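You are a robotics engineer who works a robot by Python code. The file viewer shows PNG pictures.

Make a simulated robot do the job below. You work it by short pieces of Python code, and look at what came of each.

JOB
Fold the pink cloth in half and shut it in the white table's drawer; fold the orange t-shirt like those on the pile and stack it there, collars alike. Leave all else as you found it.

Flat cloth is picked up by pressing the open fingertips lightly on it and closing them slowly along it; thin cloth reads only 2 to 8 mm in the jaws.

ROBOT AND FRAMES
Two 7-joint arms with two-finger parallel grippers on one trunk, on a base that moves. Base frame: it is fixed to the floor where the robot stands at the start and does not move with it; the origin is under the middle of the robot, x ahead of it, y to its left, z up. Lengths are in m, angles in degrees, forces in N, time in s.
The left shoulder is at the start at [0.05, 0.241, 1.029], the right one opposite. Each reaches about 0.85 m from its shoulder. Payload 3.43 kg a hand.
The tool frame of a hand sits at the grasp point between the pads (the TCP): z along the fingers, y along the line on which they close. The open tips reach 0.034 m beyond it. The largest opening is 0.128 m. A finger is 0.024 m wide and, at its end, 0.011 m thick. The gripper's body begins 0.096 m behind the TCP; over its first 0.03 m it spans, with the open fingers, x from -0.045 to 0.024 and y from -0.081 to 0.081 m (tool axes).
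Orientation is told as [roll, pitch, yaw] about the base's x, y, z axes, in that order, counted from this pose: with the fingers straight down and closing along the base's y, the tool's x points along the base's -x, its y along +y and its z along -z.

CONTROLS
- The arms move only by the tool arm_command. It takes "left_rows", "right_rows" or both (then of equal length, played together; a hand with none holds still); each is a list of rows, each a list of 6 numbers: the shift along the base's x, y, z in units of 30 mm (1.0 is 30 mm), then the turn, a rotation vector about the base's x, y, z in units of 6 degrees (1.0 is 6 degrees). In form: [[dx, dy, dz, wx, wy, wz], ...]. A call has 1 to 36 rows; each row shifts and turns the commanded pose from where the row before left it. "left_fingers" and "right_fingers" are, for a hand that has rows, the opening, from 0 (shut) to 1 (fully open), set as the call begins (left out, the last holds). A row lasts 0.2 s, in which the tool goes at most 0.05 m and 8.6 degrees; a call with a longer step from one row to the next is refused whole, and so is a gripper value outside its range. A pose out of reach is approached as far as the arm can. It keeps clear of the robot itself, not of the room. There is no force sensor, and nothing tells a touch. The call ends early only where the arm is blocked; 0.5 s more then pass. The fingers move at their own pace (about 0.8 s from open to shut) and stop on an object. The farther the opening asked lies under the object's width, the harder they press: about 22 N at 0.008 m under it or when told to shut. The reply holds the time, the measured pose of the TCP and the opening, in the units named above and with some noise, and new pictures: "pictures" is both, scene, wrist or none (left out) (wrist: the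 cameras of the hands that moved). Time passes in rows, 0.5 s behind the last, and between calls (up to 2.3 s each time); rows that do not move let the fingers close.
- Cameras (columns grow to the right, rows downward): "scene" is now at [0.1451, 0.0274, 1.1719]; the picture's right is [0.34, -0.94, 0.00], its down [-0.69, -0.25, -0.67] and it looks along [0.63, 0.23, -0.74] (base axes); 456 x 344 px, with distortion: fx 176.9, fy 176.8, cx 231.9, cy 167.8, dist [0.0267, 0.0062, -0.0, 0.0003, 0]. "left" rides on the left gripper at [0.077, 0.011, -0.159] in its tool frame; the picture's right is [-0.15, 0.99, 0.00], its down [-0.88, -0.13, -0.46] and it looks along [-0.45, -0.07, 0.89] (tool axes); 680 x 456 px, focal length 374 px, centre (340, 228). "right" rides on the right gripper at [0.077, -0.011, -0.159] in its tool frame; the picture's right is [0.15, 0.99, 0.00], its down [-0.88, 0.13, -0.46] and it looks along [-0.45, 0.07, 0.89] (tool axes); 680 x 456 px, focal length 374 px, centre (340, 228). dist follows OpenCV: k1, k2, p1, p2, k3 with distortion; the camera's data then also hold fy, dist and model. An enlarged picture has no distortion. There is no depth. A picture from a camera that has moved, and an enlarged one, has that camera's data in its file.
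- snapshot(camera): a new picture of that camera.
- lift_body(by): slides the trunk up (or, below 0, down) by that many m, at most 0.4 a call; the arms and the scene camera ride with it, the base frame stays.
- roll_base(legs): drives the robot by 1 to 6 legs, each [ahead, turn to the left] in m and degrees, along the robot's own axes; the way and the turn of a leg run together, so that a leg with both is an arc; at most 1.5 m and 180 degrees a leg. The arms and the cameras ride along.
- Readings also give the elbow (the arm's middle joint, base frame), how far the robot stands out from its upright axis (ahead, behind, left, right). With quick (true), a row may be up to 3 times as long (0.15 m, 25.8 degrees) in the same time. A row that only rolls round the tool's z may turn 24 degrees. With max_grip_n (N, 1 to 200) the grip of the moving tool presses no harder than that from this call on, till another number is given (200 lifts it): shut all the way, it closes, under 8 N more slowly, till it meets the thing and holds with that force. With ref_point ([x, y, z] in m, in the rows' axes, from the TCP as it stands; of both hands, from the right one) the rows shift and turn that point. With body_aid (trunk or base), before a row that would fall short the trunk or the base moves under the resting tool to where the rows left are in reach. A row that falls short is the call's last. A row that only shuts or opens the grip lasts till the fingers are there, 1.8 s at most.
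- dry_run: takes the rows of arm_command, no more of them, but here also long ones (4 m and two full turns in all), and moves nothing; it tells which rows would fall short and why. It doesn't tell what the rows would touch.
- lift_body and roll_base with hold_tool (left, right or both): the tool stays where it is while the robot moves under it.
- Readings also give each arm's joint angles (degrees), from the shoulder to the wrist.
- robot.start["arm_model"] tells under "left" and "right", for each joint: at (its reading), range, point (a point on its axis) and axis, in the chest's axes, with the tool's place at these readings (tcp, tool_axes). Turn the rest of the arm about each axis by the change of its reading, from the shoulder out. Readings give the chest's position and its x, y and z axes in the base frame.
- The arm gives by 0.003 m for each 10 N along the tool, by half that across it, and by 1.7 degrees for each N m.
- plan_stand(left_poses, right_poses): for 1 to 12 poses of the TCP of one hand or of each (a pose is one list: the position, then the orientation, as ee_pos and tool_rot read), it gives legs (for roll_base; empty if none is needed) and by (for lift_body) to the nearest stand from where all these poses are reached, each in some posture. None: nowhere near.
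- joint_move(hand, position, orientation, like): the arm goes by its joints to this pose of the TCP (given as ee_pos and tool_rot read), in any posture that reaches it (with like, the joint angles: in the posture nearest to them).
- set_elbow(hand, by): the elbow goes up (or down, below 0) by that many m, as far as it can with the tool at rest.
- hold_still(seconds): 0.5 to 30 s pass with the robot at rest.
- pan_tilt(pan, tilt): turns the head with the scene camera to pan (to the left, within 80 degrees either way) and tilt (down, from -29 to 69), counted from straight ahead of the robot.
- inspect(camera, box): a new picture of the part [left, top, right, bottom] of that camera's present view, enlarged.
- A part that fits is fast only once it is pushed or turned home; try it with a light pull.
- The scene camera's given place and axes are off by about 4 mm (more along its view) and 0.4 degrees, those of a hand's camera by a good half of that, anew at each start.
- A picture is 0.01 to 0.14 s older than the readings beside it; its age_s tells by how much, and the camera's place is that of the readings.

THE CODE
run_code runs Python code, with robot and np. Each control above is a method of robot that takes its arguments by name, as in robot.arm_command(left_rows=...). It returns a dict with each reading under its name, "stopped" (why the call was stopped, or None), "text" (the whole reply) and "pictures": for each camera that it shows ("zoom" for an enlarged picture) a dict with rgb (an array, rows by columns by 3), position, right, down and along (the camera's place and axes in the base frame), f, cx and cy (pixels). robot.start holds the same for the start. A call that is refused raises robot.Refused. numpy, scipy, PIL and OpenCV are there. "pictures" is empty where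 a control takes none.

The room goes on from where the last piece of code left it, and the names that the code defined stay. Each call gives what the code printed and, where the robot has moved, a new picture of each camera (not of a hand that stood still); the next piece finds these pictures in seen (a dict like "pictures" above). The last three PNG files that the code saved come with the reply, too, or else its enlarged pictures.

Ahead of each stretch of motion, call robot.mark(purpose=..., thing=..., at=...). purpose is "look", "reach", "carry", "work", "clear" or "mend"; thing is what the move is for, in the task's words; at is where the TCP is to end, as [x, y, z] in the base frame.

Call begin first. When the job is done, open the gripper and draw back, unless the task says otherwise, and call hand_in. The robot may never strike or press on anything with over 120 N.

Request:
begin()

```text
The code runs in /workdir/runs/start0.
t: 0.0
left_ee_pos: [0.3081, 0.4491, 0.8644]
left_tool_rot: [0.0, 0.0, 0.1]
left_finger_gap: 0.128
left_joint angles: [32.5, 106.8, -27.7, 120.2, 105.1, -87.9, 21.5]
left_elbow: [0.022, 0.541, 1.106]
right_ee_pos: [0.3728, -0.0025, 0.8814]
right_tool_rot: [-0.2, -0.2, 0.1]
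right_finger_gap: 0.128
right_joint angles: [90.9, 12.9, -74.7, 103.1, -85.8, 105.1, -89.2]
right_elbow: [0.356, -0.292, 1.039]
trunk travel left (down, up): [-0.2, 0.201]
robot x, y, heading: [0.0011, 0.0023, -0.1]
stands out: [0.42, 0.28, 0.61, 0.35]
chest position: [0.0, -0.0, 1.0288]
chest axes: [[1.0, 0.0, 0.0], [0.0, 1.0, 0.0], [0.0, 0.0, 1.0]]
head pan, tilt: [20.1, 47.6]
at 0 s; pictures: scene, right, left
```

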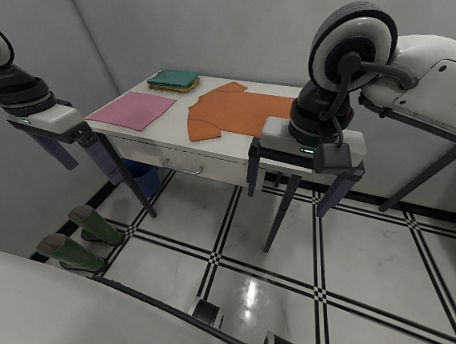

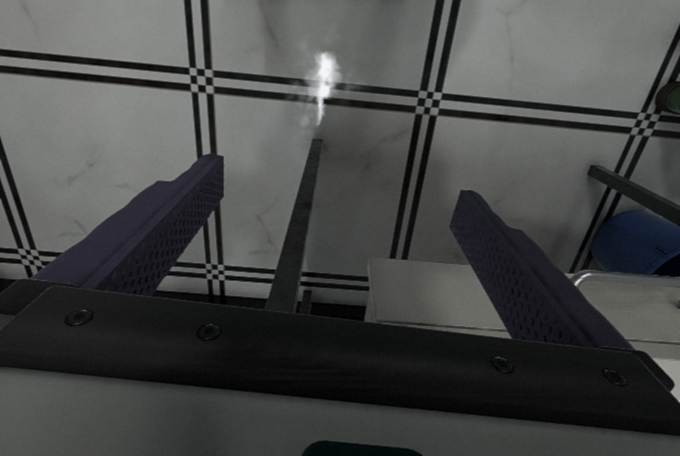

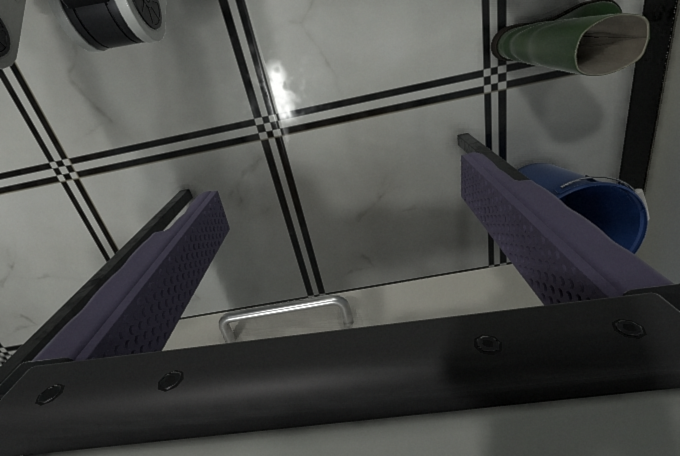

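```python
import json
from PIL import Image
print(robot.start.keys())
print(robot.start['arm_model'])
for k,v in robot.start['pictures'].items():
    print(k,{a:b for a,b in v.items() if a!='rgb'})
r=robot.inspect(camera='scene',box=[70,50,310,200])
print(r['text'])
print({a:b for a,b in r['pictures']['zoom'].items() if a!='rgb'}, r['pictures']['zoom']['rgb'].shape)
r2=robot.inspect(camera='scene',box=[135,55,215,105])
r3=robot.inspect(camera='scene',box=[170,65,310,155])
```

```text
dict_keys(['stopped', 'text', 't', 'left_ee_pos', 'left_tool_rot', 'left_finger_gap', 'left_joint angles', 'left_elbow', 'right_ee_pos', 'right_tool_rot', 'right_finger_gap', 'right_joint angles', 'right_elbow', 'trunk travel left (down, up)', 'robot x, y, heading', 'stands out', 'chest position', 'chest axes', 'head pan, tilt', 'pictures', 'arm_model'])
{'left': {'at': [32.46, 106.79, -27.75, 120.16, 105.11, -87.86, 21.46], 'range': [[-66.0, 170.0], [-23.0, 147.0], [-147.0, 147.0], [2.0, 144.0], [-164.0, 164.0], [-115.0, 115.0], [-172.0, 172.0]], 'point': [[0.05, 0.1767, 0.0], [0.05, 0.2411, 0.0], [0.0356, 0.3302, 0.0227], [0.0217, 0.5406, 0.0775], [0.1182, 0.5235, 0.0792], [0.308, 0.4491, 0.0717], [0.308, 0.4491, 0.0167]], 'axis': [[0.0, -1.0, 0.0], [0.8438, 0.0, 0.5367], [0.155, -0.9574, -0.2437], [0.0619, 0.2557, -0.9648], [-0.9304, 0.3647, 0.037], [-0.365, -0.931, 0.0001], [-0.0003, 0.0002, 1.0]], 'slides': [False, False, False, False, False, False, False], 'tcp': [0.3081, 0.4491, -0.1643], 'tool_axes': [[-1.0, -0.001, -0.0003], [-0.001, 1.0, -0.0002], [0.0003, -0.0002, -1.0]]}, 'right': {'at': [90.86, 12.92, -74.65, 103.11, -85.8, 105.09, -89.24], 'range': [[-66.0, 170.0], [-23.0, 147.0], [-147.0, 147.0], [2.0, 144.0], [-164.0, 164.0], [-115.0, 115.0], [-172.0, 172.0]], 'point': [[0.05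, -0.1768, 0.0], [0.05, -0.2412, 0.0], [0.1406, -0.2619, 0.0014], [0.3564, -0.2916, 0.0099], [0.3749, -0.199, 0.0361], [0.3718, -0.0019, 0.0887], [0.3721, -0.002, 0.0337]], 'axis': [[0.0, -1.0, 0.0], [0.015, 0.0, -0.9999], [0.9746, -0.2235, 0.0146], [-0.0736, -0.258, 0.9633], [-0.0149, 0.9661, 0.2576], [-0.9999, -0.0143, -0.0042], [0.0043, -0.0028, -1.0]], 'slides': [False, False, False, False, False, False, False], 'tcp': [0.3728, -0.0025, -0.1473], 'tool_axes': [[-1.0, -0.001, -0.0043], [-0.001, 1.0, -0.0028], [0.0043, -0.0028, -1.0]]}}
scene {'position': array([0.1451, 0.0274, 1.1719]), 'right': array([ 0.3432, -0.9393,  0.    ]), 'down': array([-0.6941, -0.2536, -0.6737]), 'along': array([ 0.6328,  0.2312, -0.739 ]), 'f': 176.9, 'cx': 231.9, 'cy': 167.8, 'fy': 176.8, 'dist': array([ 0.0267,  0.0062, -0.    ,  0.0003,  0.    ]), 'model': 'radial', 'age_s': 0.052}
right {'position': array([ 0.2955, -0.0134,  1.0407]), 'right': array([-0.1481,  0.989 , -0.0029]), 'down': array([0.8788, 0.1329, 0.4583]), 'along': array([ 0.4536,  0.0653, -0.8888]), 'f': 374.3, 'cx': 340.0, 'cy': 228.0, 'age_s': 0.032}
left {'position': array([0.2318, 0.4602, 1.0231]), 'right': array([1.448e-01, 9.895e-01, 1.000e-04]), 'down': array([ 0.881 , -0.129 ,  0.4551]), 'along': array([ 0.4504, -0.0658, -0.8904]), 'f': 374.3, 'cx': 340.0, 'cy': 228.0, 'age_s': 0.026}
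1.94 times; it has an f, cx and cy of its own
{'position': array([0.1451, 0.0274, 1.1719]), 'right': array([ 0.3432, -0.9393,  0.    ]), 'down': array([-0.6941, -0.2536, -0.6737]), 'along': array([ 0.6328,  0.2312, -0.739 ]), 'f': 342.6, 'cx': 305.7, 'cy': 254.7, 'age_s': 0.052} (347, 456, 3)
at 0 s; pictures: 002_zoom.png, 003_zoom.png, 004_zoom.png
```

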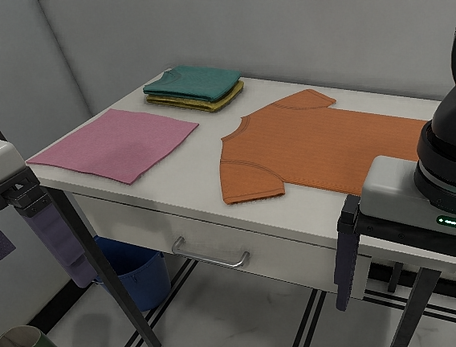

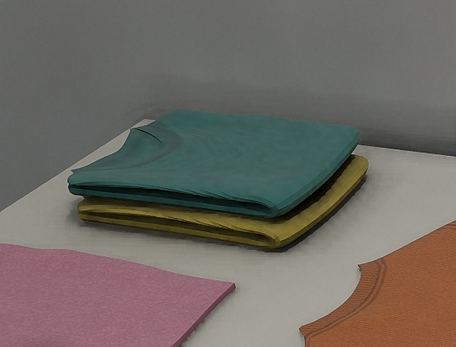

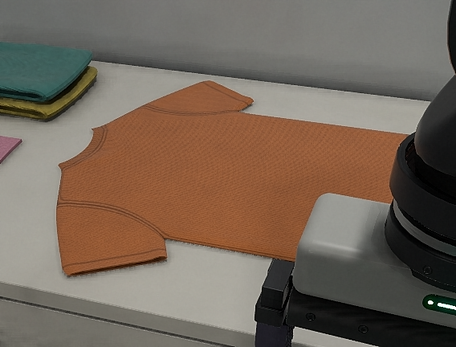

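```python
import cv2, os
def ray(p,u,v):
    if 'dist' in p and p.get('dist') is not None:
        K=np.array([[p['f'],0,p['cx']],[0,p.get('fy',p['f']),p['cy']],[0,0,1]])
        x,y=cv2.undistortPoints(np.array([[[u,v]]],float),K,np.array(p['dist'],float))[0,0]
    else:
        x=(u-p['cx'])/p['f']; y=(v-p['cy'])/p['f']
    d=np.array(p['along'])+x*np.array(p['right'])+y*np.array(p['down'])
    return np.array(p['position']),d/np.linalg.norm(d)
def onz(p,u,v,z):
    o,d=ray(p,u,v); return o+d*(z-o[2])/d[2]
def proj(p,X):
    d=np.array(X,float)-p['position']
    x=d@p['right']/(d@p['along']); y=d@p['down']/(d@p['along'])
    if 'dist' in p and p.get('dist') is not None:
        k=p['dist']; r2=x*x+y*y; s=1+k[0]*r2+k[1]*r2*r2+k[4]*r2**3
        x,y=x*s+2*k[2]*x*y+k[3]*(r2+2*x*x), y*s+k[2]*(r2+2*y*y)+2*k[3]*x*y
    return np.array([p['cx']+p['f']*x,p['cy']+p.get('fy',p['f'])*y])
def tri(obs):
    A=np.zeros((3,3));b=np.zeros(3);R=[]
    for p,u,v in obs:
        o,d=ray(p,u,v);M=np.eye(3)-np.outer(d,d);A+=M;b+=M@o;R.append((o,M))
    X=np.linalg.solve(A,b)
    return X,[round(float(np.linalg.norm(M@(X-o))),4) for o,M in R]
def save(p,name,s=2,crop=None):
    im=Image.fromarray(np.asarray(p['rgb'] if isinstance(p,dict) else p).astype(np.uint8))
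    if crop: im=im.crop(crop)
    im=im.resize((int(im.width*s),int(im.height*s)),Image.LANCZOS); im.save(name)
def zoom(cam,box):
    return robot.inspect(camera=cam,box=box)['pictures']['zoom']
np.set_printoptions(precision=4,suppress=True)
S0=robot.start['pictures']
za=zoom('scene',[140,140,220,200]); zb=zoom('scene',[80,80,180,150]); zc=zoom('scene',[230,140,330,260])
save(za,'a.png');save(zb,'b.png');save(zc,'c.png')
```

```text
at 0 s; pictures: a.png, b.png, c.png
```

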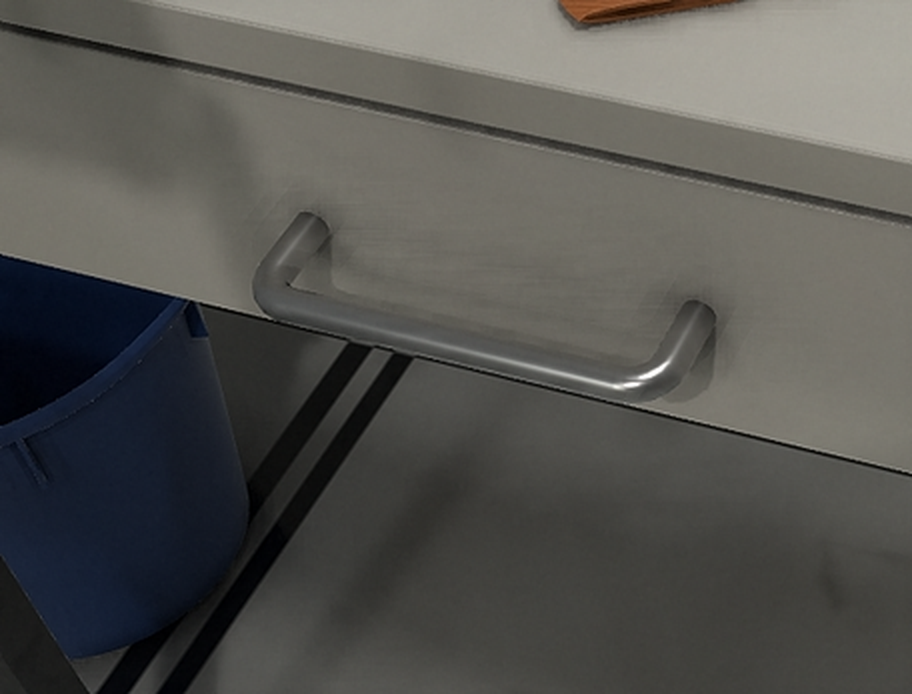

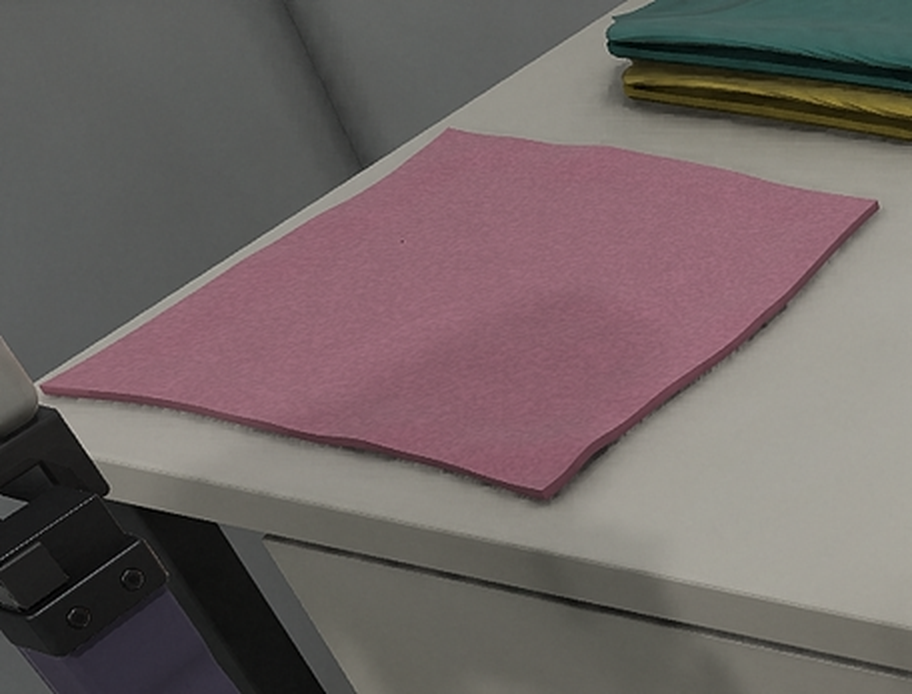

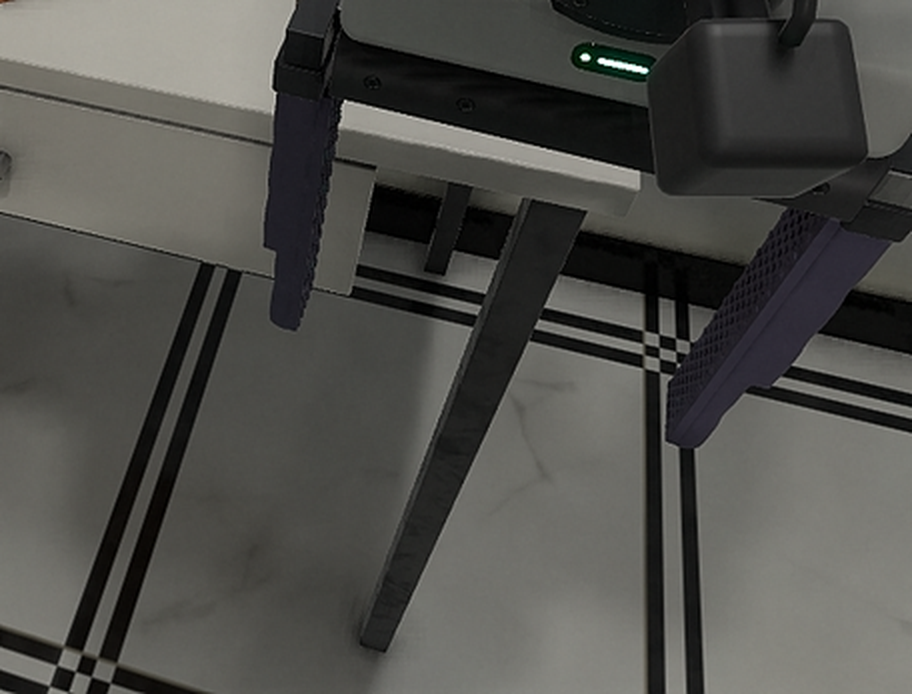

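```python
zl=zoom('left',[200,260,380,380]); zr=zoom('right',[340,220,680,400])
save(zl,'a.png',1.5);save(zr,'b.png',1.5)
print(zl['rgb'].shape,zr['rgb'].shape)
```

```text
(456, 680, 3) (456, 680, 3)
at 0 s; pictures: a.png, b.png
```

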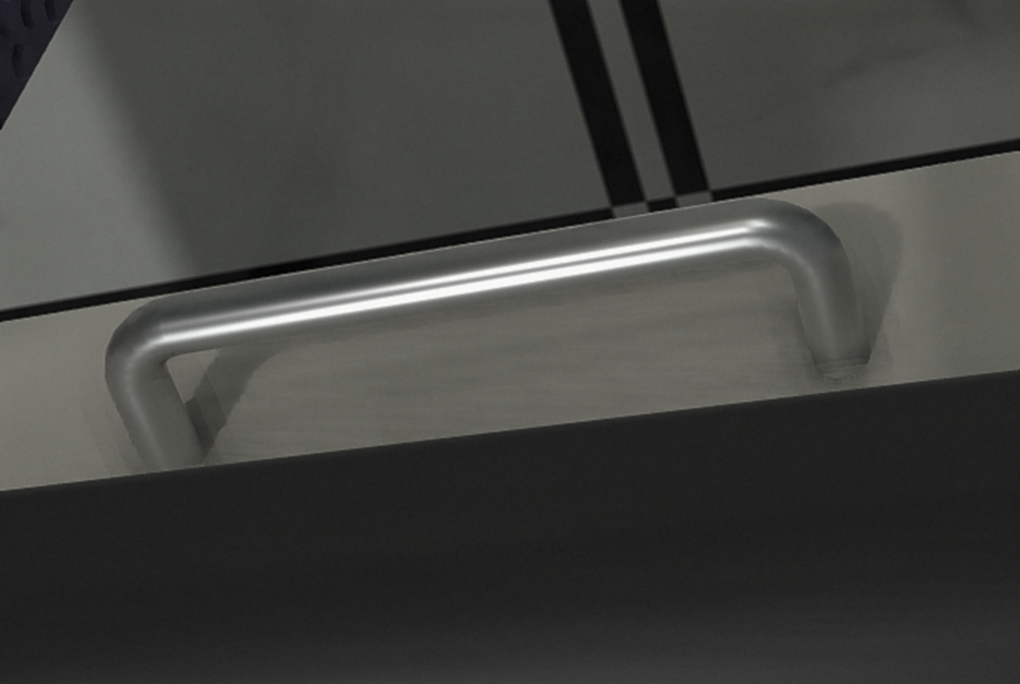

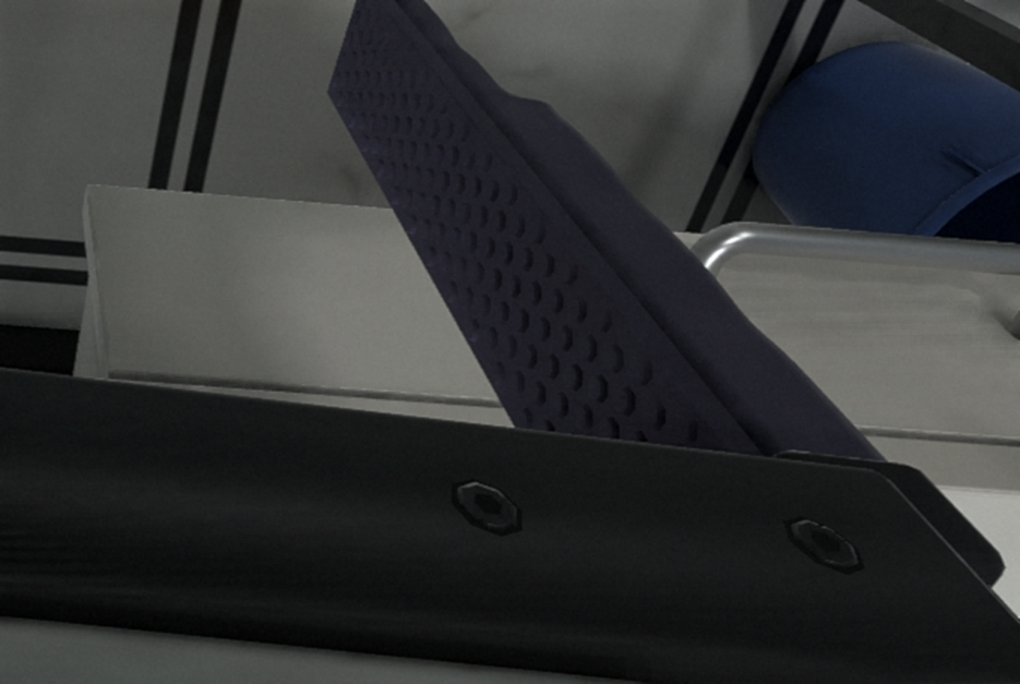

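```python
print('bendL',tri([(zl,803/1.5,233/1.5),(za,273/2,297/2)]))
print('baseL',tri([(zl,838/1.5,365/1.5),(za,312/2,225/2)]))
print('bendR',tri([(zl,143/1.5,335/1.5),(za,648/2,385/2),(zr,725/1.5,243/1.5)]))
print('drawer bottom right',tri([(zr,88/1.5,185/1.5),(zc,351/2,296/2)]))
print('drawer top right',tri([(zr,108/1.5,373/1.5),(zc,376/2,168/2)]))
print('leg foot',onz(zc,374/2,650/2,0),onz(S0['right'],317,140,0))
print('leg foot L',onz(S0['scene'],154,217,0),onz(S0['right'],593,170,0),onz(S0['left'],463,134,0))
for z in (0.68,0.70,0.72,0.74,0.76):
    print(z,'table corner R',onz(zc,640/2,190/2,z),'edge',onz(za,912/2,162/2,z),onz(za,140/2,0,z),onz(zb,110/2,460/2,z))
```

```text
bendL (array([0.4892, 0.4238, 0.6855]), [0.0037, 0.0037])
baseL (array([0.5181, 0.4266, 0.6912]), [0.004, 0.004])
bendR (array([0.494 , 0.2892, 0.6896]), [0.0021, 0.0037, 0.0018])
drawer bottom right (array([0.53  , 0.0555, 0.645 ]), [0.0032, 0.0032])
drawer top right (array([0.5295, 0.0553, 0.7621]), [0.0013, 0.0013])
leg foot [ 0.5522 -0.0471  0.    ] [ 0.563  -0.0413  0.    ]
leg foot L [0.5137 0.7518 0.    ] [0.5307 0.7583 0.    ] [0.5136 0.7573 0.    ]
0.68 table corner R [ 0.6432 -0.1004  0.68  ] edge [0.6213 0.2525 0.68  ] [0.6034 0.5649 0.68  ] [0.5853 0.8801 0.68  ]
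0.7 table corner R [ 0.623  -0.0952  0.7   ] edge [0.6019 0.2434 0.7   ] [0.5847 0.543  0.7   ] [0.5674 0.8454 0.7   ]
0.72 table corner R [ 0.6027 -0.09    0.72  ] edge [0.5826 0.2342 0.72  ] [0.5661 0.5212 0.72  ] [0.5495 0.8107 0.72  ]
0.74 table corner R [ 0.5825 -0.0848  0.74  ] edge [0.5632 0.2251 0.74  ] [0.5475 0.4993 0.74  ] [0.5316 0.7761 0.74  ]
0.76 table corner R [ 0.5622 -0.0796  0.76  ] edge [0.5438 0.2159 0.76  ] [0.5288 0.4775 0.76  ] [0.5137 0.7414 0.76  ]
at 0 s; pictures: none, as the robot has not moved
```

```python
ZT=0.79
def rect(p,z,x0,x1,y0,y1,res=0.001,name=None,grid=0.05):
    # top view: up = +x, left = +y
    xs=np.arange(x1,x0,-res); ys=np.arange(y1,y0,-res)
    X,Y=np.meshgrid(xs,ys,indexing='ij')
    d=np.stack([X,Y,np.full_like(X,z)],-1)-p['position']
    a=d@p['along']; x=d@p['right']/a; y=d@p['down']/a
    if p.get('dist') is not None:
        k=p['dist']; r2=x*x+y*y; s=1+k[0]*r2+k[1]*r2*r2+k[4]*r2**3
        x,y=x*s+2*k[2]*x*y+k[3]*(r2+2*x*x), y*s+k[2]*(r2+2*y*y)+2*k[3]*x*y
    u=(p['cx']+p['f']*x).astype(np.float32); v=(p['cy']+p.get('fy',p['f'])*y).astype(np.float32)
    u[a<=0]=-10
    im=cv2.remap(np.ascontiguousarray(p['rgb']).astype(np.uint8),u,v,cv2.INTER_CUBIC)
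    return im
def gridded(im,x0,x1,y0,y1,res=0.001,grid=0.05):
    o=im.copy()
    for gx in np.arange(np.ceil(x0/grid-1e-6)*grid,x1,grid):
        r=int(round((x1-gx)/res)); cv2.line(o,(0,r),(o.shape[1],r),(0,255,255),1)
    for gy in np.arange(np.ceil(y0/grid-1e-6)*grid,y1,grid):
        c=int(round((y1-gy)/res)); cv2.line(o,(c,0),(c,o.shape[0]),(0,255,255),1)
    o=cv2.addWeighted(o,0.25,im,0.75,0)
    for gx in np.arange(np.ceil(x0/grid-1e-6)*grid,x1,grid):
        r=int(round((x1-gx)/res)); cv2.putText(o,'%.2f'%gx,(0,r-2),0,0.4,(255,255,0),1)
    for gy in np.arange(np.ceil(y0/grid-1e-6)*grid,y1,grid):
        c=int(round((y1-gy)/res)); cv2.putText(o,'%.2f'%gy,(c+1,10),0,0.35,(255,255,0),1)
    return o
def top(ps,z,x0,x1,y0,y1,res=0.001,name='top.png',grid=0.05):
    if isinstance(ps,dict): ps=[ps]
    im=None
    for p in ps:
        q=rect(p,z,x0,x1,y0,y1,res)
        if im is None: im=q
        else:
            m=cv2.erode((q.sum(-1)>0).astype(np.uint8),np.ones((7,7)))>0
            im[m]=q[m]
    Image.fromarray(gridded(im,x0,x1,y0,y1,res,grid)).save(name)
    return im
zs=[zoom('scene',b) for b in ([70,50,310,200],[80,80,180,150],[135,55,215,105],[175,70,265,145],[230,70,320,145])]
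top([S0['scene']]+zs,ZT,0.4,1.15,-0.2,0.95)
print(onz(zc,640/2,172/2,ZT),onz(zc,640/2,190/2,ZT))
```

```text
[ 0.5442 -0.0711  0.79  ] [ 0.5318 -0.0718  0.79  ]
at 0 s; pictures: top.png
```

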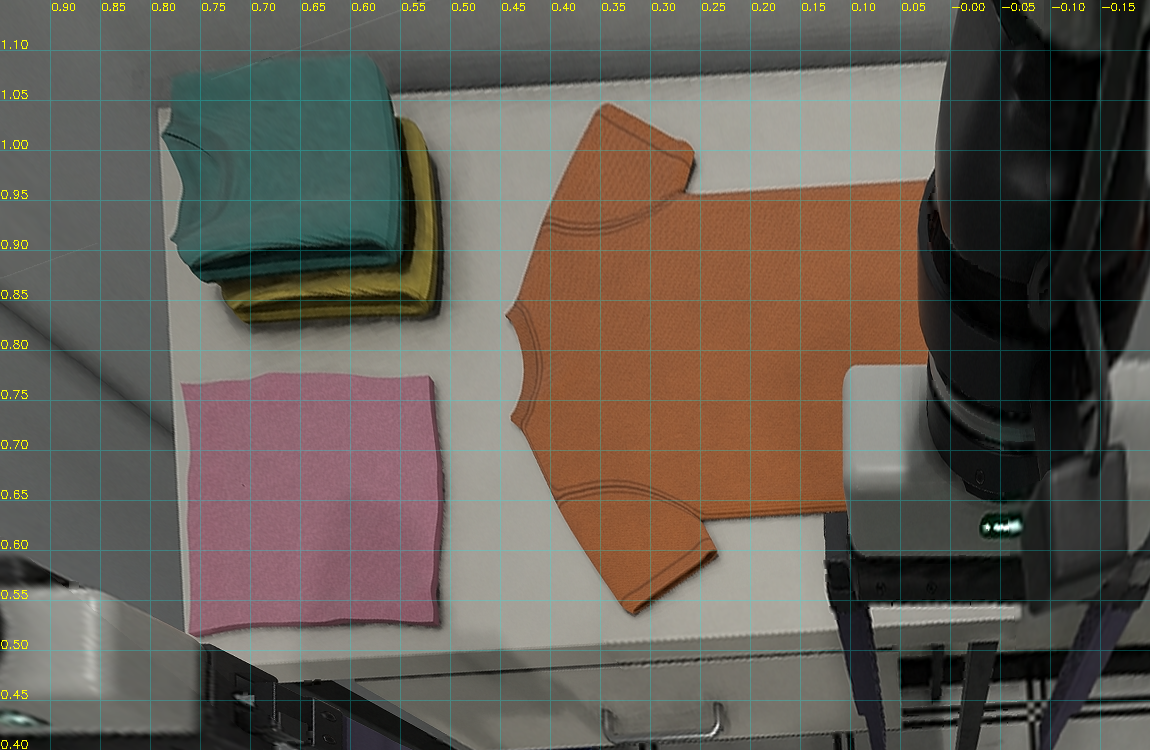

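```python
top([S0['scene']],0.0,-0.3,1.2,-0.7,1.4,res=0.002,name='a.png',grid=0.1)
top([S0['right'],S0['left']],0.0,-0.3,1.2,-0.7,1.4,res=0.002,name='b.png',grid=0.1)
zp=zoom('scene',[140,60,205,100]); save(zp,'c.png',2.2)
print(onz(S0['left'],110,30,0.08),onz(S0['scene'],207,313,0.08),onz(S0['scene'],275,338,0.2))
```

```text
[ 0.1446 -0.0447  0.08  ] [0.1679 0.1611 0.08  ] [ 0.1915 -0.1343  0.2   ]
at 0 s; pictures: a.png, b.png, c.png
```

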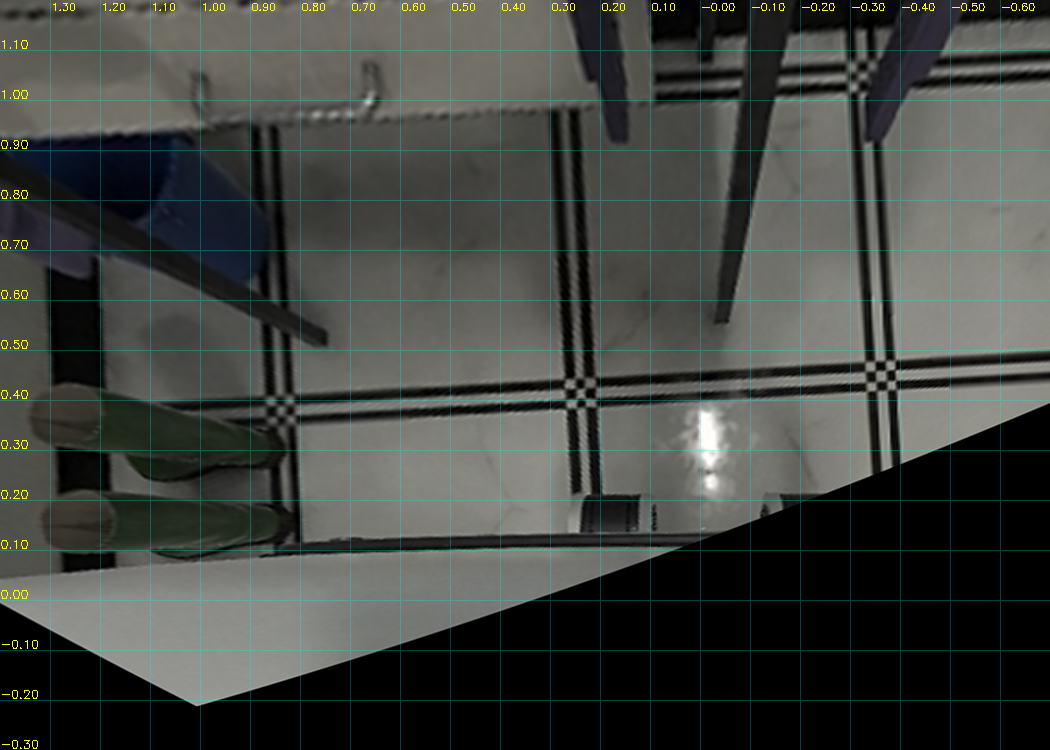

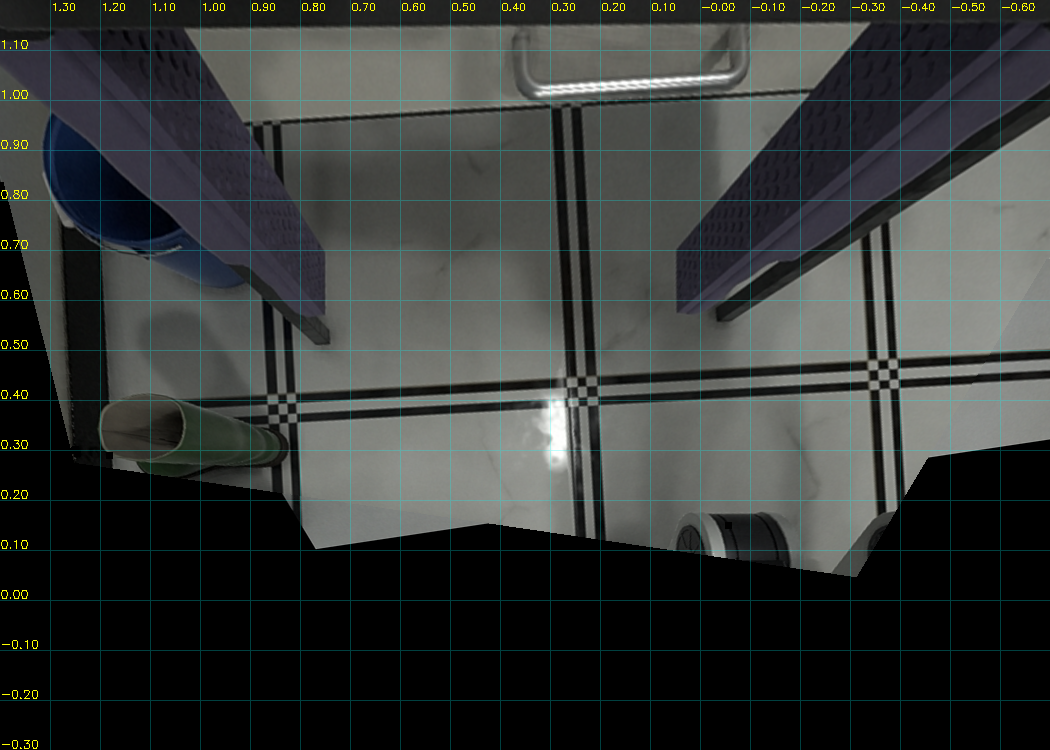

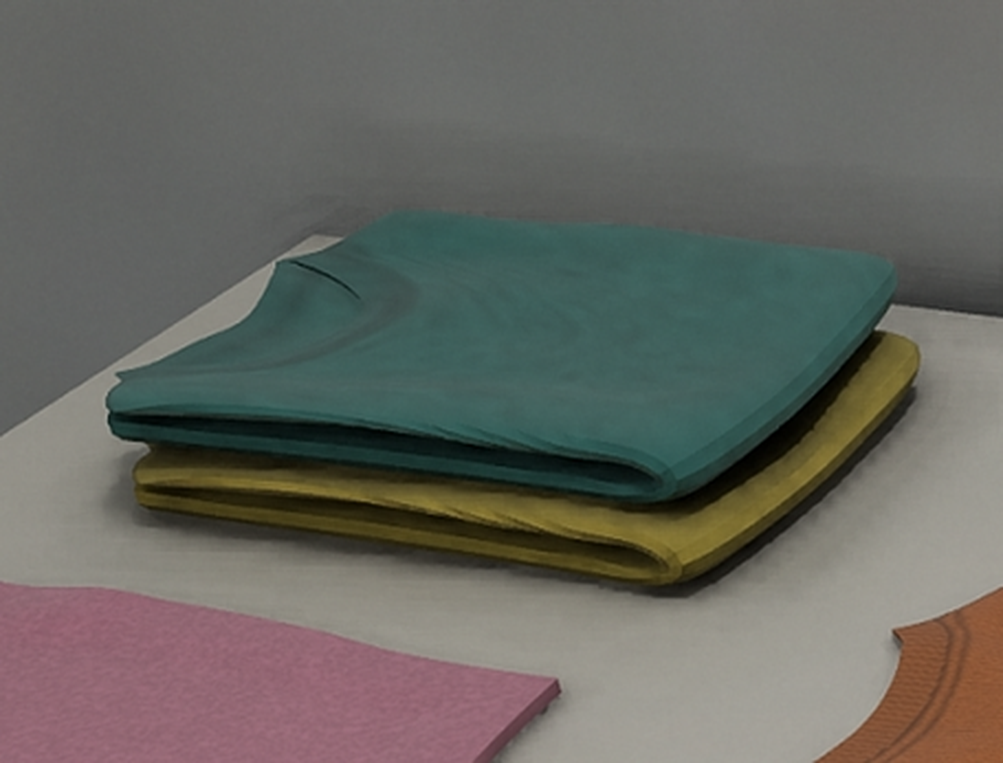

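```python
from scipy.spatial.transform import Rotation as Rot, Slerp
from scipy.optimize import least_squares
AM=robot.start['arm_model']
R0=np.diag([-1.,1,-1])
def rpy2R(a): return Rot.from_euler('xyz',a,degrees=True).as_matrix()@R0
def R2rpy(R): return Rot.from_matrix(R@R0.T).as_euler('xyz',degrees=True)
def Rz(a): return Rot.from_euler('z',a,degrees=True).as_matrix()
def Rx(a): return Rot.from_euler('x',a,degrees=True).as_matrix()
def Ry(a): return Rot.from_euler('y',a,degrees=True).as_matrix()
def rodr(w,t):
    K=np.array([[0,-w[2],w[1]],[w[2],0,-w[0]],[-w[1],w[0],0]]); return np.eye(3)+np.sin(t)*K+(1-np.cos(t))*K@K
def fk(h,q):
    m=AM[h];R=np.eye(3);t=np.zeros(3);pts=[]
    for i in range(7):
        w=np.array(m['axis'][i]);w=w/np.linalg.norm(w);p=np.array(m['point'][i])
        pts.append(R@p+t)
        Ri=rodr(w,np.radians(q[i]-m['at'][i])); ti=p-Ri@p
        t=R@ti+t;R=R@Ri
    return R@np.array(m['tcp'])+t,R@np.array(m['tool_axes']).T,np.array(pts)
def ik(h,p,R,base,q0,zc=1.029,w=0.002):
    B=Rz(base[2]);o=np.array([base[0],base[1],zc])
    pl=B.T@(np.array(p)-o);Rl=B.T@R
    lo,hi=np.array(AM[h]['range']).T
    q0=np.clip(np.array(q0,float),lo+2.1,hi-2.1)
    def f(q):
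        a,b,_=fk(h,q)
        return np.r_[(a-pl)*10,Rot.from_matrix(b@Rl.T).as_rotvec()*2,w*np.radians(q-q0)]
    s=least_squares(f,q0,bounds=(lo+2,hi-2),x_scale=50)
    a,b,pts=fk(h,s.x)
    return s.x,np.linalg.norm(a-pl),np.degrees(Rot.from_matrix(b@Rl.T).magnitude()),(B@pts.T).T+o
def toolR(z,x):
    z=np.array(z,float);z/=np.linalg.norm(z);x=np.array(x,float);x-=z*(x@z);x/=np.linalg.norm(x)
    return np.c_[x,np.cross(z,x),z]
qL=np.array(robot.start['left_joint angles']);qR=np.array(robot.start['right_joint angles'])
base=(0.06,0.5,7)
def show(tag,h,p,R,base,q0,**k):
    q,e,a,pts=ik(h,p,R,base,q0,**k);print(tag,h,np.round(q),'err %.3f %.1f'%(e,a),'elbow',pts[3].round(2),'wrist',pts[5].round(2));return q
q=show('cloth','left',[0.64,0.735,0.824],rpy2R([0,0,-87]),base,qL)
q=show('drawer','left',[0.36,0.515,0.72],rpy2R([0,0,-87]),base,q)
for q0 in (qR,[60,60,-60,80,90,-90,0],[60,60,-60,80,-90,90,150],[60,80,30,80,-100,-90,0]):
    q=show('cloth','right',[0.645,0.545,0.824],rpy2R([0,0,93]),base,q0)
    q=show('drawer','right',[0.37,0.325,0.72],rpy2R([0,0,93]),base,q)
print(fk('right',qL)[0],fk('right',qL*[1,1,-1,1,-1,1,-1])[0],fk('left',qL)[0])
print(fk('right',[0]*7),fk('left',[0]*7))
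```

```text
cloth left [  83.   17.  -68.   54.   73. -102.  -60.] err 0.000 0.0 elbow [0.37 0.85 1.  ] wrist [0.64 0.74 1.06]
drawer left [  59.    8.  -77.  113.   63. -108.    3.] err 0.000 0.0 elbow [0.34 0.8  0.87] wrist [0.36 0.52 0.96]
cloth right [ 113.    9. -120.   90.  -90.   60. -170.] err 0.042 27.8 elbow [0.43 0.27 1.14] wrist [0.51 0.53 1.03]
drawer right [ 122.   40. -145.  142. -103.   53. -170.] err 0.006 3.1 elbow [0.38 0.1  1.14] wrist [0.36 0.33 0.95]
cloth right [ 87.  -0. -75.  45.  78. -99. -42.] err 0.000 0.0 elbow [0.44 0.33 1.02] wrist [0.65 0.55 1.06]
drawer right [ 67.  60. -83. 139.  72. -90.  -8.] err 0.000 0.0 elbow [0.33 0.03 0.96] wrist [0.37 0.33 0.96]
cloth right [  87.   -0.  -74.   45. -103.   99.  138.] err 0.000 0.0 elbow [0.44 0.33 1.02] wrist [0.64 0.55 1.06]
drawer right [  53.   59.  -69.  139. -110.   96.  170.] err 0.000 0.0 elbow [0.31 0.03 0.93] wrist [0.37 0.33 0.96]
cloth right [116. -21. 145.  92. -74. -72. 170.] err 0.134 55.3 elbow [0.4  0.4  1.14] wrist [0.58 0.26 0.95]
drawer right [124. -21. 145. 139. -85. -57. 170.] err 0.052 16.7 elbow [0.38 0.4  1.18] wrist [0.37 0.2  0.95]
[ 0.308  -0.4491 -0.1641] [-0.0264 -0.2612  0.3611] [ 0.3081  0.449  -0.1639]
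(array([ 0.0498, -0.241 , -0.846 ]), array([[-1.    ,  0.    , -0.0001],
       [ 0.    ,  1.    ,  0.0002],
       [ 0.0001,  0.0002, -1.    ]]), array([[ 0.05  , -0.1768,  0.    ],
       [ 0.05  , -0.2412,  0.    ],
       [ 0.05  , -0.2411, -0.0929],
       [ 0.07  , -0.2411, -0.31  ],
       [ 0.05  , -0.241 , -0.406 ],
       [ 0.05  , -0.2411, -0.61  ],
       [ 0.0499, -0.241 , -0.665 ]])) (array([ 0.0501,  0.2411, -0.846 ]), array([[-1.    , -0.0002, -0.0001],
       [-0.0002,  1.    , -0.    ],
       [ 0.0001, -0.    , -1.    ]]), array([[ 0.05  ,  0.1767,  0.    ],
       [ 0.05  ,  0.2411,  0.    ],
       [ 0.05  ,  0.2411, -0.0931],
       [ 0.07  ,  0.241 , -0.31  ],
       [ 0.05  ,  0.2411, -0.406 ],
       [ 0.0501,  0.2411, -0.61  ],
       [ 0.05  ,  0.2411, -0.665 ]]))
at 0 s; pictures: none, as the robot has not moved
```

```python
def dirv(yaw,pitch): # pitch: below horizontal
    return np.array([np.cos(np.radians(yaw))*np.cos(np.radians(pitch)),np.sin(np.radians(yaw))*np.cos(np.radians(pitch)),-np.sin(np.radians(pitch))])
for yaw,pitch in ((45,0),(45,20),(35,25),(55,15)):
  for sx in (1,-1):
    z=dirv(yaw,pitch); x=sx*dirv(yaw-90,0)
    print('---',yaw,pitch,sx)
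    q=np.array([20,30,0,90,0,0,-90*sx])
    for p in ([0.42,0.29,0.72],[0.478,0.345,0.69],[0.36,0.339,0.69],[0.25,0.333,0.69]):
        q=show('h','right',p,toolR(z,x),base,q)
```

```text
--- 45 0 1
h right [-51.  51.   1. 116.   8.  34. -66.] err 0.000 0.0 elbow [0.03 0.01 0.89] wrist [0.25 0.12 0.72]
h right [-28.  45. -16. 108.   3.  26. -64.] err 0.000 0.0 elbow [0.08 0.04 0.82] wrist [0.31 0.18 0.69]
h right [-53.  41.  -7. 116.   1.  35. -74.] err 0.000 0.0 elbow [-0.01  0.04  0.87] wrist [0.19 0.17 0.69]
h right [ -64.   55.  -23.  116.   25.   53. -107.] err 0.000 0.0 elbow [0.01 0.   0.93] wrist [0.08 0.17 0.69]
--- 45 0 -1
h right [-50.  51.   1. 116.   8.  34. 114.] err 0.000 0.0 elbow [0.03 0.01 0.89] wrist [0.25 0.12 0.72]
h right [-28.  45. -16. 108.   3.  26. 116.] err 0.000 0.0 elbow [0.08 0.04 0.82] wrist [0.31 0.18 0.69]
h right [-53.  41.  -7. 116.   1.  35. 106.] err 0.000 0.0 elbow [-0.01  0.04  0.87] wrist [0.19 0.17 0.69]
h right [-64.  55. -23. 116.  25.  53.  73.] err 0.000 0.0 elbow [0.01 0.   0.93] wrist [0.08 0.17 0.69]
--- 45 20 1
h right [-64.  61.  15. 130.  -2.   9. -48.] err 0.000 0.0 elbow [ 0.05 -0.02  0.95] wrist [0.26 0.13 0.8 ]
h right [-27.  61. -18. 123.  -1.  -2. -49.] err 0.000 0.0 elbow [ 0.12 -0.01  0.88] wrist [0.32 0.19 0.77]
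h right [-61.  49.   1. 133.  -9.   6. -59.] err 0.000 0.0 elbow [0.   0.01 0.91] wrist [0.2  0.18 0.77]
h right [ -64.   77.  -34.  134.   67.   46. -143.] err 0.000 0.0 elbow [ 0.11 -0.04  0.98] wrist [0.09 0.18 0.77]
--- 45 20 -1
h right [-64.  61.  15. 130.  -2.   9. 132.] err 0.000 0.0 elbow [ 0.05 -0.02  0.95] wrist [0.26 0.13 0.8 ]
h right [-27.  61. -18. 123.  -1.  -2. 131.] err 0.000 0.0 elbow [ 0.12 -0.01  0.88] wrist [0.32 0.19 0.77]
h right [-61.  49.   1. 133.  -9.   6. 121.] err 0.000 0.0 elbow [0.   0.01 0.91] wrist [0.2  0.18 0.77]
h right [-64.  78. -34. 134.  67.  46.  37.] err 0.000 0.0 elbow [ 0.11 -0.04  0.98] wrist [0.09 0.18 0.77]
--- 35 25 1
h right [-61.  51.  13. 138.  23.  -9. -76.] err 0.000 0.0 elbow [0.01 0.01 0.92] wrist [0.24 0.17 0.82]
h right [-32.  44.  -8. 130.  21. -22. -80.] err 0.000 0.0 elbow [0.06 0.04 0.83] wrist [0.3  0.22 0.79]
h right [-62.  37.  -0. 140.  13.  -8. -87.] err 0.000 0.0 elbow [-0.05  0.06  0.9 ] wrist [0.18 0.22 0.79]
h right [-64.  72. -38. 138. -99. -49.  22.] err 0.000 0.0 elbow [ 0.08 -0.03  0.97] wrist [0.07 0.21 0.79]
--- 35 25 -1
h right [-61.  51.  13. 138.  23.  -9. 104.] err 0.000 0.0 elbow [0.01 0.01 0.92] wrist [0.24 0.17 0.82]
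h right [-32.  44.  -8. 130.  21. -22. 100.] err 0.000 0.0 elbow [0.06 0.04 0.83] wrist [0.3  0.22 0.79]
h right [-62.  37.  -0. 140.  13.  -8.  93.] err 0.000 0.0 elbow [-0.05  0.06  0.9 ] wrist [0.18 0.22 0.79]
h right [-64.  55. -34. 142. -80. -40. 170.] err 0.031 9.8 elbow [0.01 0.   0.93] wrist [0.08 0.26 0.8 ]
--- 55 15 1
h right [-16.  93. -48. 122.  54.  37. -95.] err 0.000 0.0 elbow [ 0.19 -0.04  1.03] wrist [0.29 0.1  0.78]
h right [  3.  75. -53. 115.  43.  20. -85.] err 0.000 0.0 elbow [ 0.19 -0.02  0.93] wrist [0.35 0.16 0.75]
h right [ -13.   84.  -60.  126.   61.   35. -116.] err 0.000 0.0 elbow [ 0.17 -0.04  0.98] wrist [0.23 0.15 0.75]
h right [ -26.   85.  -71.  128.   58.   50. -131.] err 0.000 0.0 elbow [ 0.16 -0.04  0.98] wrist [0.12 0.15 0.75]
--- 55 15 -1
h right [-16.  93. -48. 122.  54.  37.  85.] err 0.000 0.0 elbow [ 0.19 -0.04  1.03] wrist [0.29 0.1  0.78]
h right [  3.  75. -53. 115.  43.  20.  95.] err 0.000 0.0 elbow [ 0.19 -0.02  0.93] wrist [0.35 0.16 0.75]
h right [-13.  84. -60. 126.  61.  35.  64.] err 0.000 0.0 elbow [ 0.17 -0.04  0.98] wrist [0.23 0.15 0.75]
h right [-26.  85. -71. 128.  58.  50.  49.] err 0.000 0.0 elbow [ 0.16 -0.04  0.98] wrist [0.12 0.15 0.75]
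at 0 s; pictures: none, as the robot has not moved
```

```python
from scipy.interpolate import PchipInterpolator
LAST={'r':robot.start}; CMD={}
def pose(h,r=None):
    r=r or LAST['r']; return np.array(r[h+'_ee_pos']),rpy2R(r[h+'_tool_rot'])
def sync(r=None,hs=('left','right')):
    for h in hs: CMD[h]=pose(h,r)
sync()
def rep(r):
    LAST['r']=r
    print('t',r['t'],'stopped',r['stopped'],'base',r['robot x, y, heading'],'chest z',r['chest position'][2])
    for h in ('left','right'):
        print(' ',h,r[h+'_ee_pos'],r[h+'_tool_rot'],'gap',r[h+'_finger_gap'],'q',r[h+'_joint angles'],'dev(mm)',((np.array(r[h+'_ee_pos'])-CMD[h][0])*1000).round(1))
    return r
def traj(h,wps,ns,lin=False,start=None):
    p0,Ra=start or CMD[h]
    P=[p0];Rs=[Ra]
    for p,R in wps:
        P.append(P[-1] if p is None else np.array(p,float)); Rs.append(Rs[-1] if R is None else R)
    T=np.r_[0,np.cumsum(ns)]; t=np.arange(T[-1]+1)
    P=np.array(P)
    pp=np.stack([np.interp(t,T,P[:,i]) for i in range(3)],1) if (lin or len(T)<3) else PchipInterpolator(T,P)(t)
    rr=Slerp(T,Rot.from_matrix(np.array(Rs)))(t)
    return pp,rr
def torows(pp,rr):
    rows=[]
    for i in range(1,len(pp)):
        d=pp[i]-pp[i-1]; w=(rr[i]*rr[i-1].inv()).as_rotvec(degrees=True)
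        rows.append([float(v) for v in np.r_[d/0.03,w/6]])
    return rows
def go(L=None,R=None,n=None,fl=None,fr=None,lin=False,dry=False,quiet=False,**kw):
    n=[n] if np.isscalar(n) else n
    a={};end={}
    for h,w,f in (('left',L,fl),('right',R,fr)):
        if w is None: continue
        pp,rr=traj(h,w,n,lin); a[h+'_rows']=torows(pp,rr); end[h]=(pp[-1],rr[-1].as_matrix())
        A=np.array(a[h+'_rows']); ms=np.linalg.norm(A[:,:3],axis=1).max()*0.03; ma=np.linalg.norm(A[:,3:],axis=1).max()*6
        if dry: print(h,'rows',len(A),'max step %.3f m %.1f deg'%(ms,ma))
        if f is not None and not dry: a[h+'_fingers']=float(np.clip(f/0.128,0,1))
    if dry:
        r=robot.dry_run(**a); print(r['text']); return r
    r=robot.arm_command(**a,**kw)
    CMD.update(end)
    if r['stopped']: print('STOPPED:',r['text'])
    if quiet: LAST['r']=r; return r
    return rep(r)
def bpose(): return LAST['r']['robot x, y, heading']
def drive(legs,**k):
    r=robot.roll_base(legs=legs,**k); sync(r); 
    if r['stopped']: print(r['text'])
    return rep(r)
robot.mark(purpose='reach',thing='drawer and pink cloth',at=[0.33,0.84,0.93])
r=go(L=[([0.33,0.32,0.93],rpy2R([0,0,-90]))],n=11,fl=0.05)
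print(r['text'])
r=drive([[0,84],[0.483,0],[0,-77]])
S1=r['pictures']; print(r['text'])
```

```text
t 2.7 stopped None base [0.0011, 0.0023, -0.1] chest z 1.0278
  left [0.3297, 0.3203, 0.9308] [0.1, 0.2, -90.0] gap 0.0498 q [88.3, 72.2, -58.2, 124.1, 107.3, -115.0, -34.4] dev(mm) [-0.3  0.3  0.8]
  right [0.3728, -0.0026, 0.8814] [-0.2, -0.2, 0.1] gap 0.128 q [91.2, 13.0, -74.8, 103.0, -85.5, 105.0, -89.3] dev(mm) [ 0.  -0.1  0. ]
t: 2.7
left_ee_pos: [0.3297, 0.3203, 0.9308]
left_tool_rot: [0.1, 0.2, -90.0]
left_finger_gap: 0.0498
left_joint angles: [88.3, 72.2, -58.2, 124.1, 107.3, -115.0, -34.4]
left_elbow: [0.161, 0.531, 1.035]
right_ee_pos: [0.3728, -0.0026, 0.8814]
right_tool_rot: [-0.2, -0.2, 0.1]
right_finger_gap: 0.128
right_joint angles: [91.2, 13.0, -74.8, 103.0, -85.5, 105.0, -89.3]
right_elbow: [0.356, -0.292, 1.039]
left joints allow a turn about the tool's z of: [130.0, -210.0]
trunk travel left (down, up): [-0.2, 0.201]
robot x, y, heading: [0.0011, 0.0023, -0.1]
stands out: [0.42, 0.28, 0.6, 0.35]
chest position: [-0.0, 0.0001, 1.0278]
chest axes: [[1.0, 0.0, 0.0001], [0.0, 1.0, -0.0001], [-0.0001, 0.0001, 1.0]]
head pan, tilt: [20.1, 47.6]
t 12.5 stopped None base [0.057, 0.4765, 7.2] chest z 1.0278
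  left [0.3408, 0.8349, 0.9302] [0.1, 0.1, -82.9] gap 0.0498 q [87.9, 72.2, -57.9, 124.1, 107.3, -115.0, -34.6] dev(mm) [0. 0. 0.]
  right [0.4242, 0.5195, 0.8812] [-0.2, -0.2, 7.3] gap 0.128 q [91.1, 13.1, -74.8, 103.2, -85.5, 104.9, -89.2] dev(mm) [0. 0. 0.]
t: 12.5
left_ee_pos: [0.3408, 0.8349, 0.9302]
left_tool_rot: [0.1, 0.1, -82.9]
left_finger_gap: 0.0498
left_joint angles: [87.9, 72.2, -57.9, 124.1, 107.3, -115.0, -34.6]
left_elbow: [0.147, 1.023, 1.034]
right_ee_pos: [0.4242, 0.5195, 0.8812]
right_tool_rot: [-0.2, -0.2, 7.3]
right_finger_gap: 0.128
right_joint angles: [91.1, 13.1, -74.8, 103.2, -85.5, 104.9, -89.2]
right_elbow: [0.444, 0.23, 1.039]
trunk travel left (down, up): [-0.199, 0.202]
robot x, y, heading: [0.057, 0.4765, 7.2]
stands out: [0.42, 0.28, 0.6, 0.35]
chest position: [0.0542, 0.4758, 1.0278]
chest axes: [[0.9921, 0.1257, 0.0], [-0.1257, 0.9921, -0.0001], [0.0, 0.0001, 1.0]]
head pan, tilt: [20.1, 47.6]
at 12 s; pictures: scene, right, left
```

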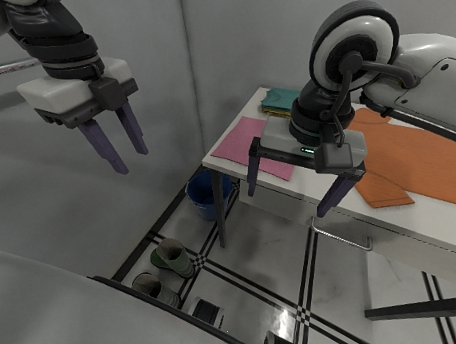

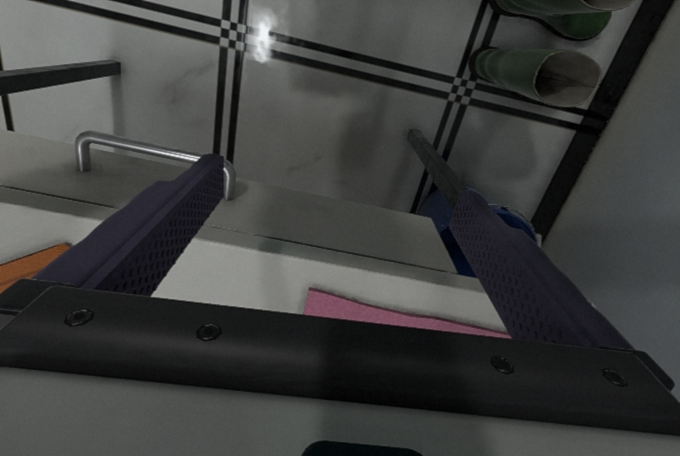

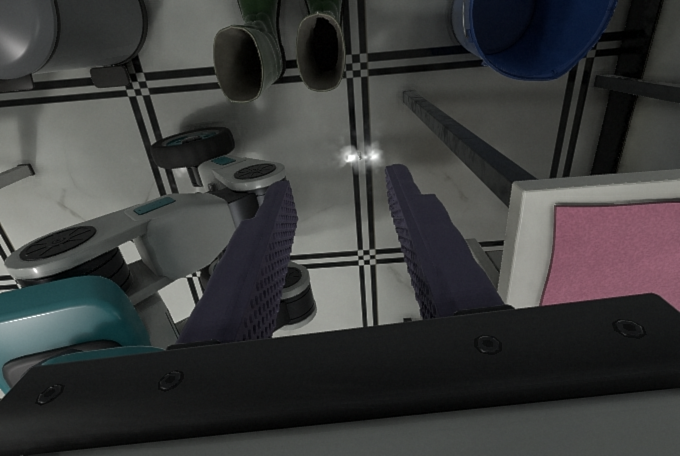

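```python
z1=zoom('scene',[0,30,90,100]); z2=zoom('scene',[195,105,295,190]); z3=zoom('scene',[300,190,420,270])
z4=zoom('left',[480,150,680,320]); z5=zoom('right',[40,100,340,320])
def sheet(ps,name,s=1.0,cols=2):
    ims=[Image.fromarray(np.asarray(p['rgb'] if isinstance(p,dict) else p).astype(np.uint8)) for p in ps]
    ims=[i.resize((int(i.width*s),int(i.height*s)),Image.LANCZOS) for i in ims]
    W=max(i.width for i in ims);H=max(i.height for i in ims)
    o=Image.new('RGB',(W*min(cols,len(ims)),H*((len(ims)+cols-1)//cols)))
    for k,i in enumerate(ims): o.paste(i,((k%cols)*W,(k//cols)*H))
    o.save(name); print(name,'cell',W,H)
sheet([z2,z3,z1],'a.png',1.5); save(z4,'b.png',1.5); save(z5,'c.png',1.5)
```

```text
a.png cell 684 520
at 12 s; pictures: a.png, b.png, c.png
```

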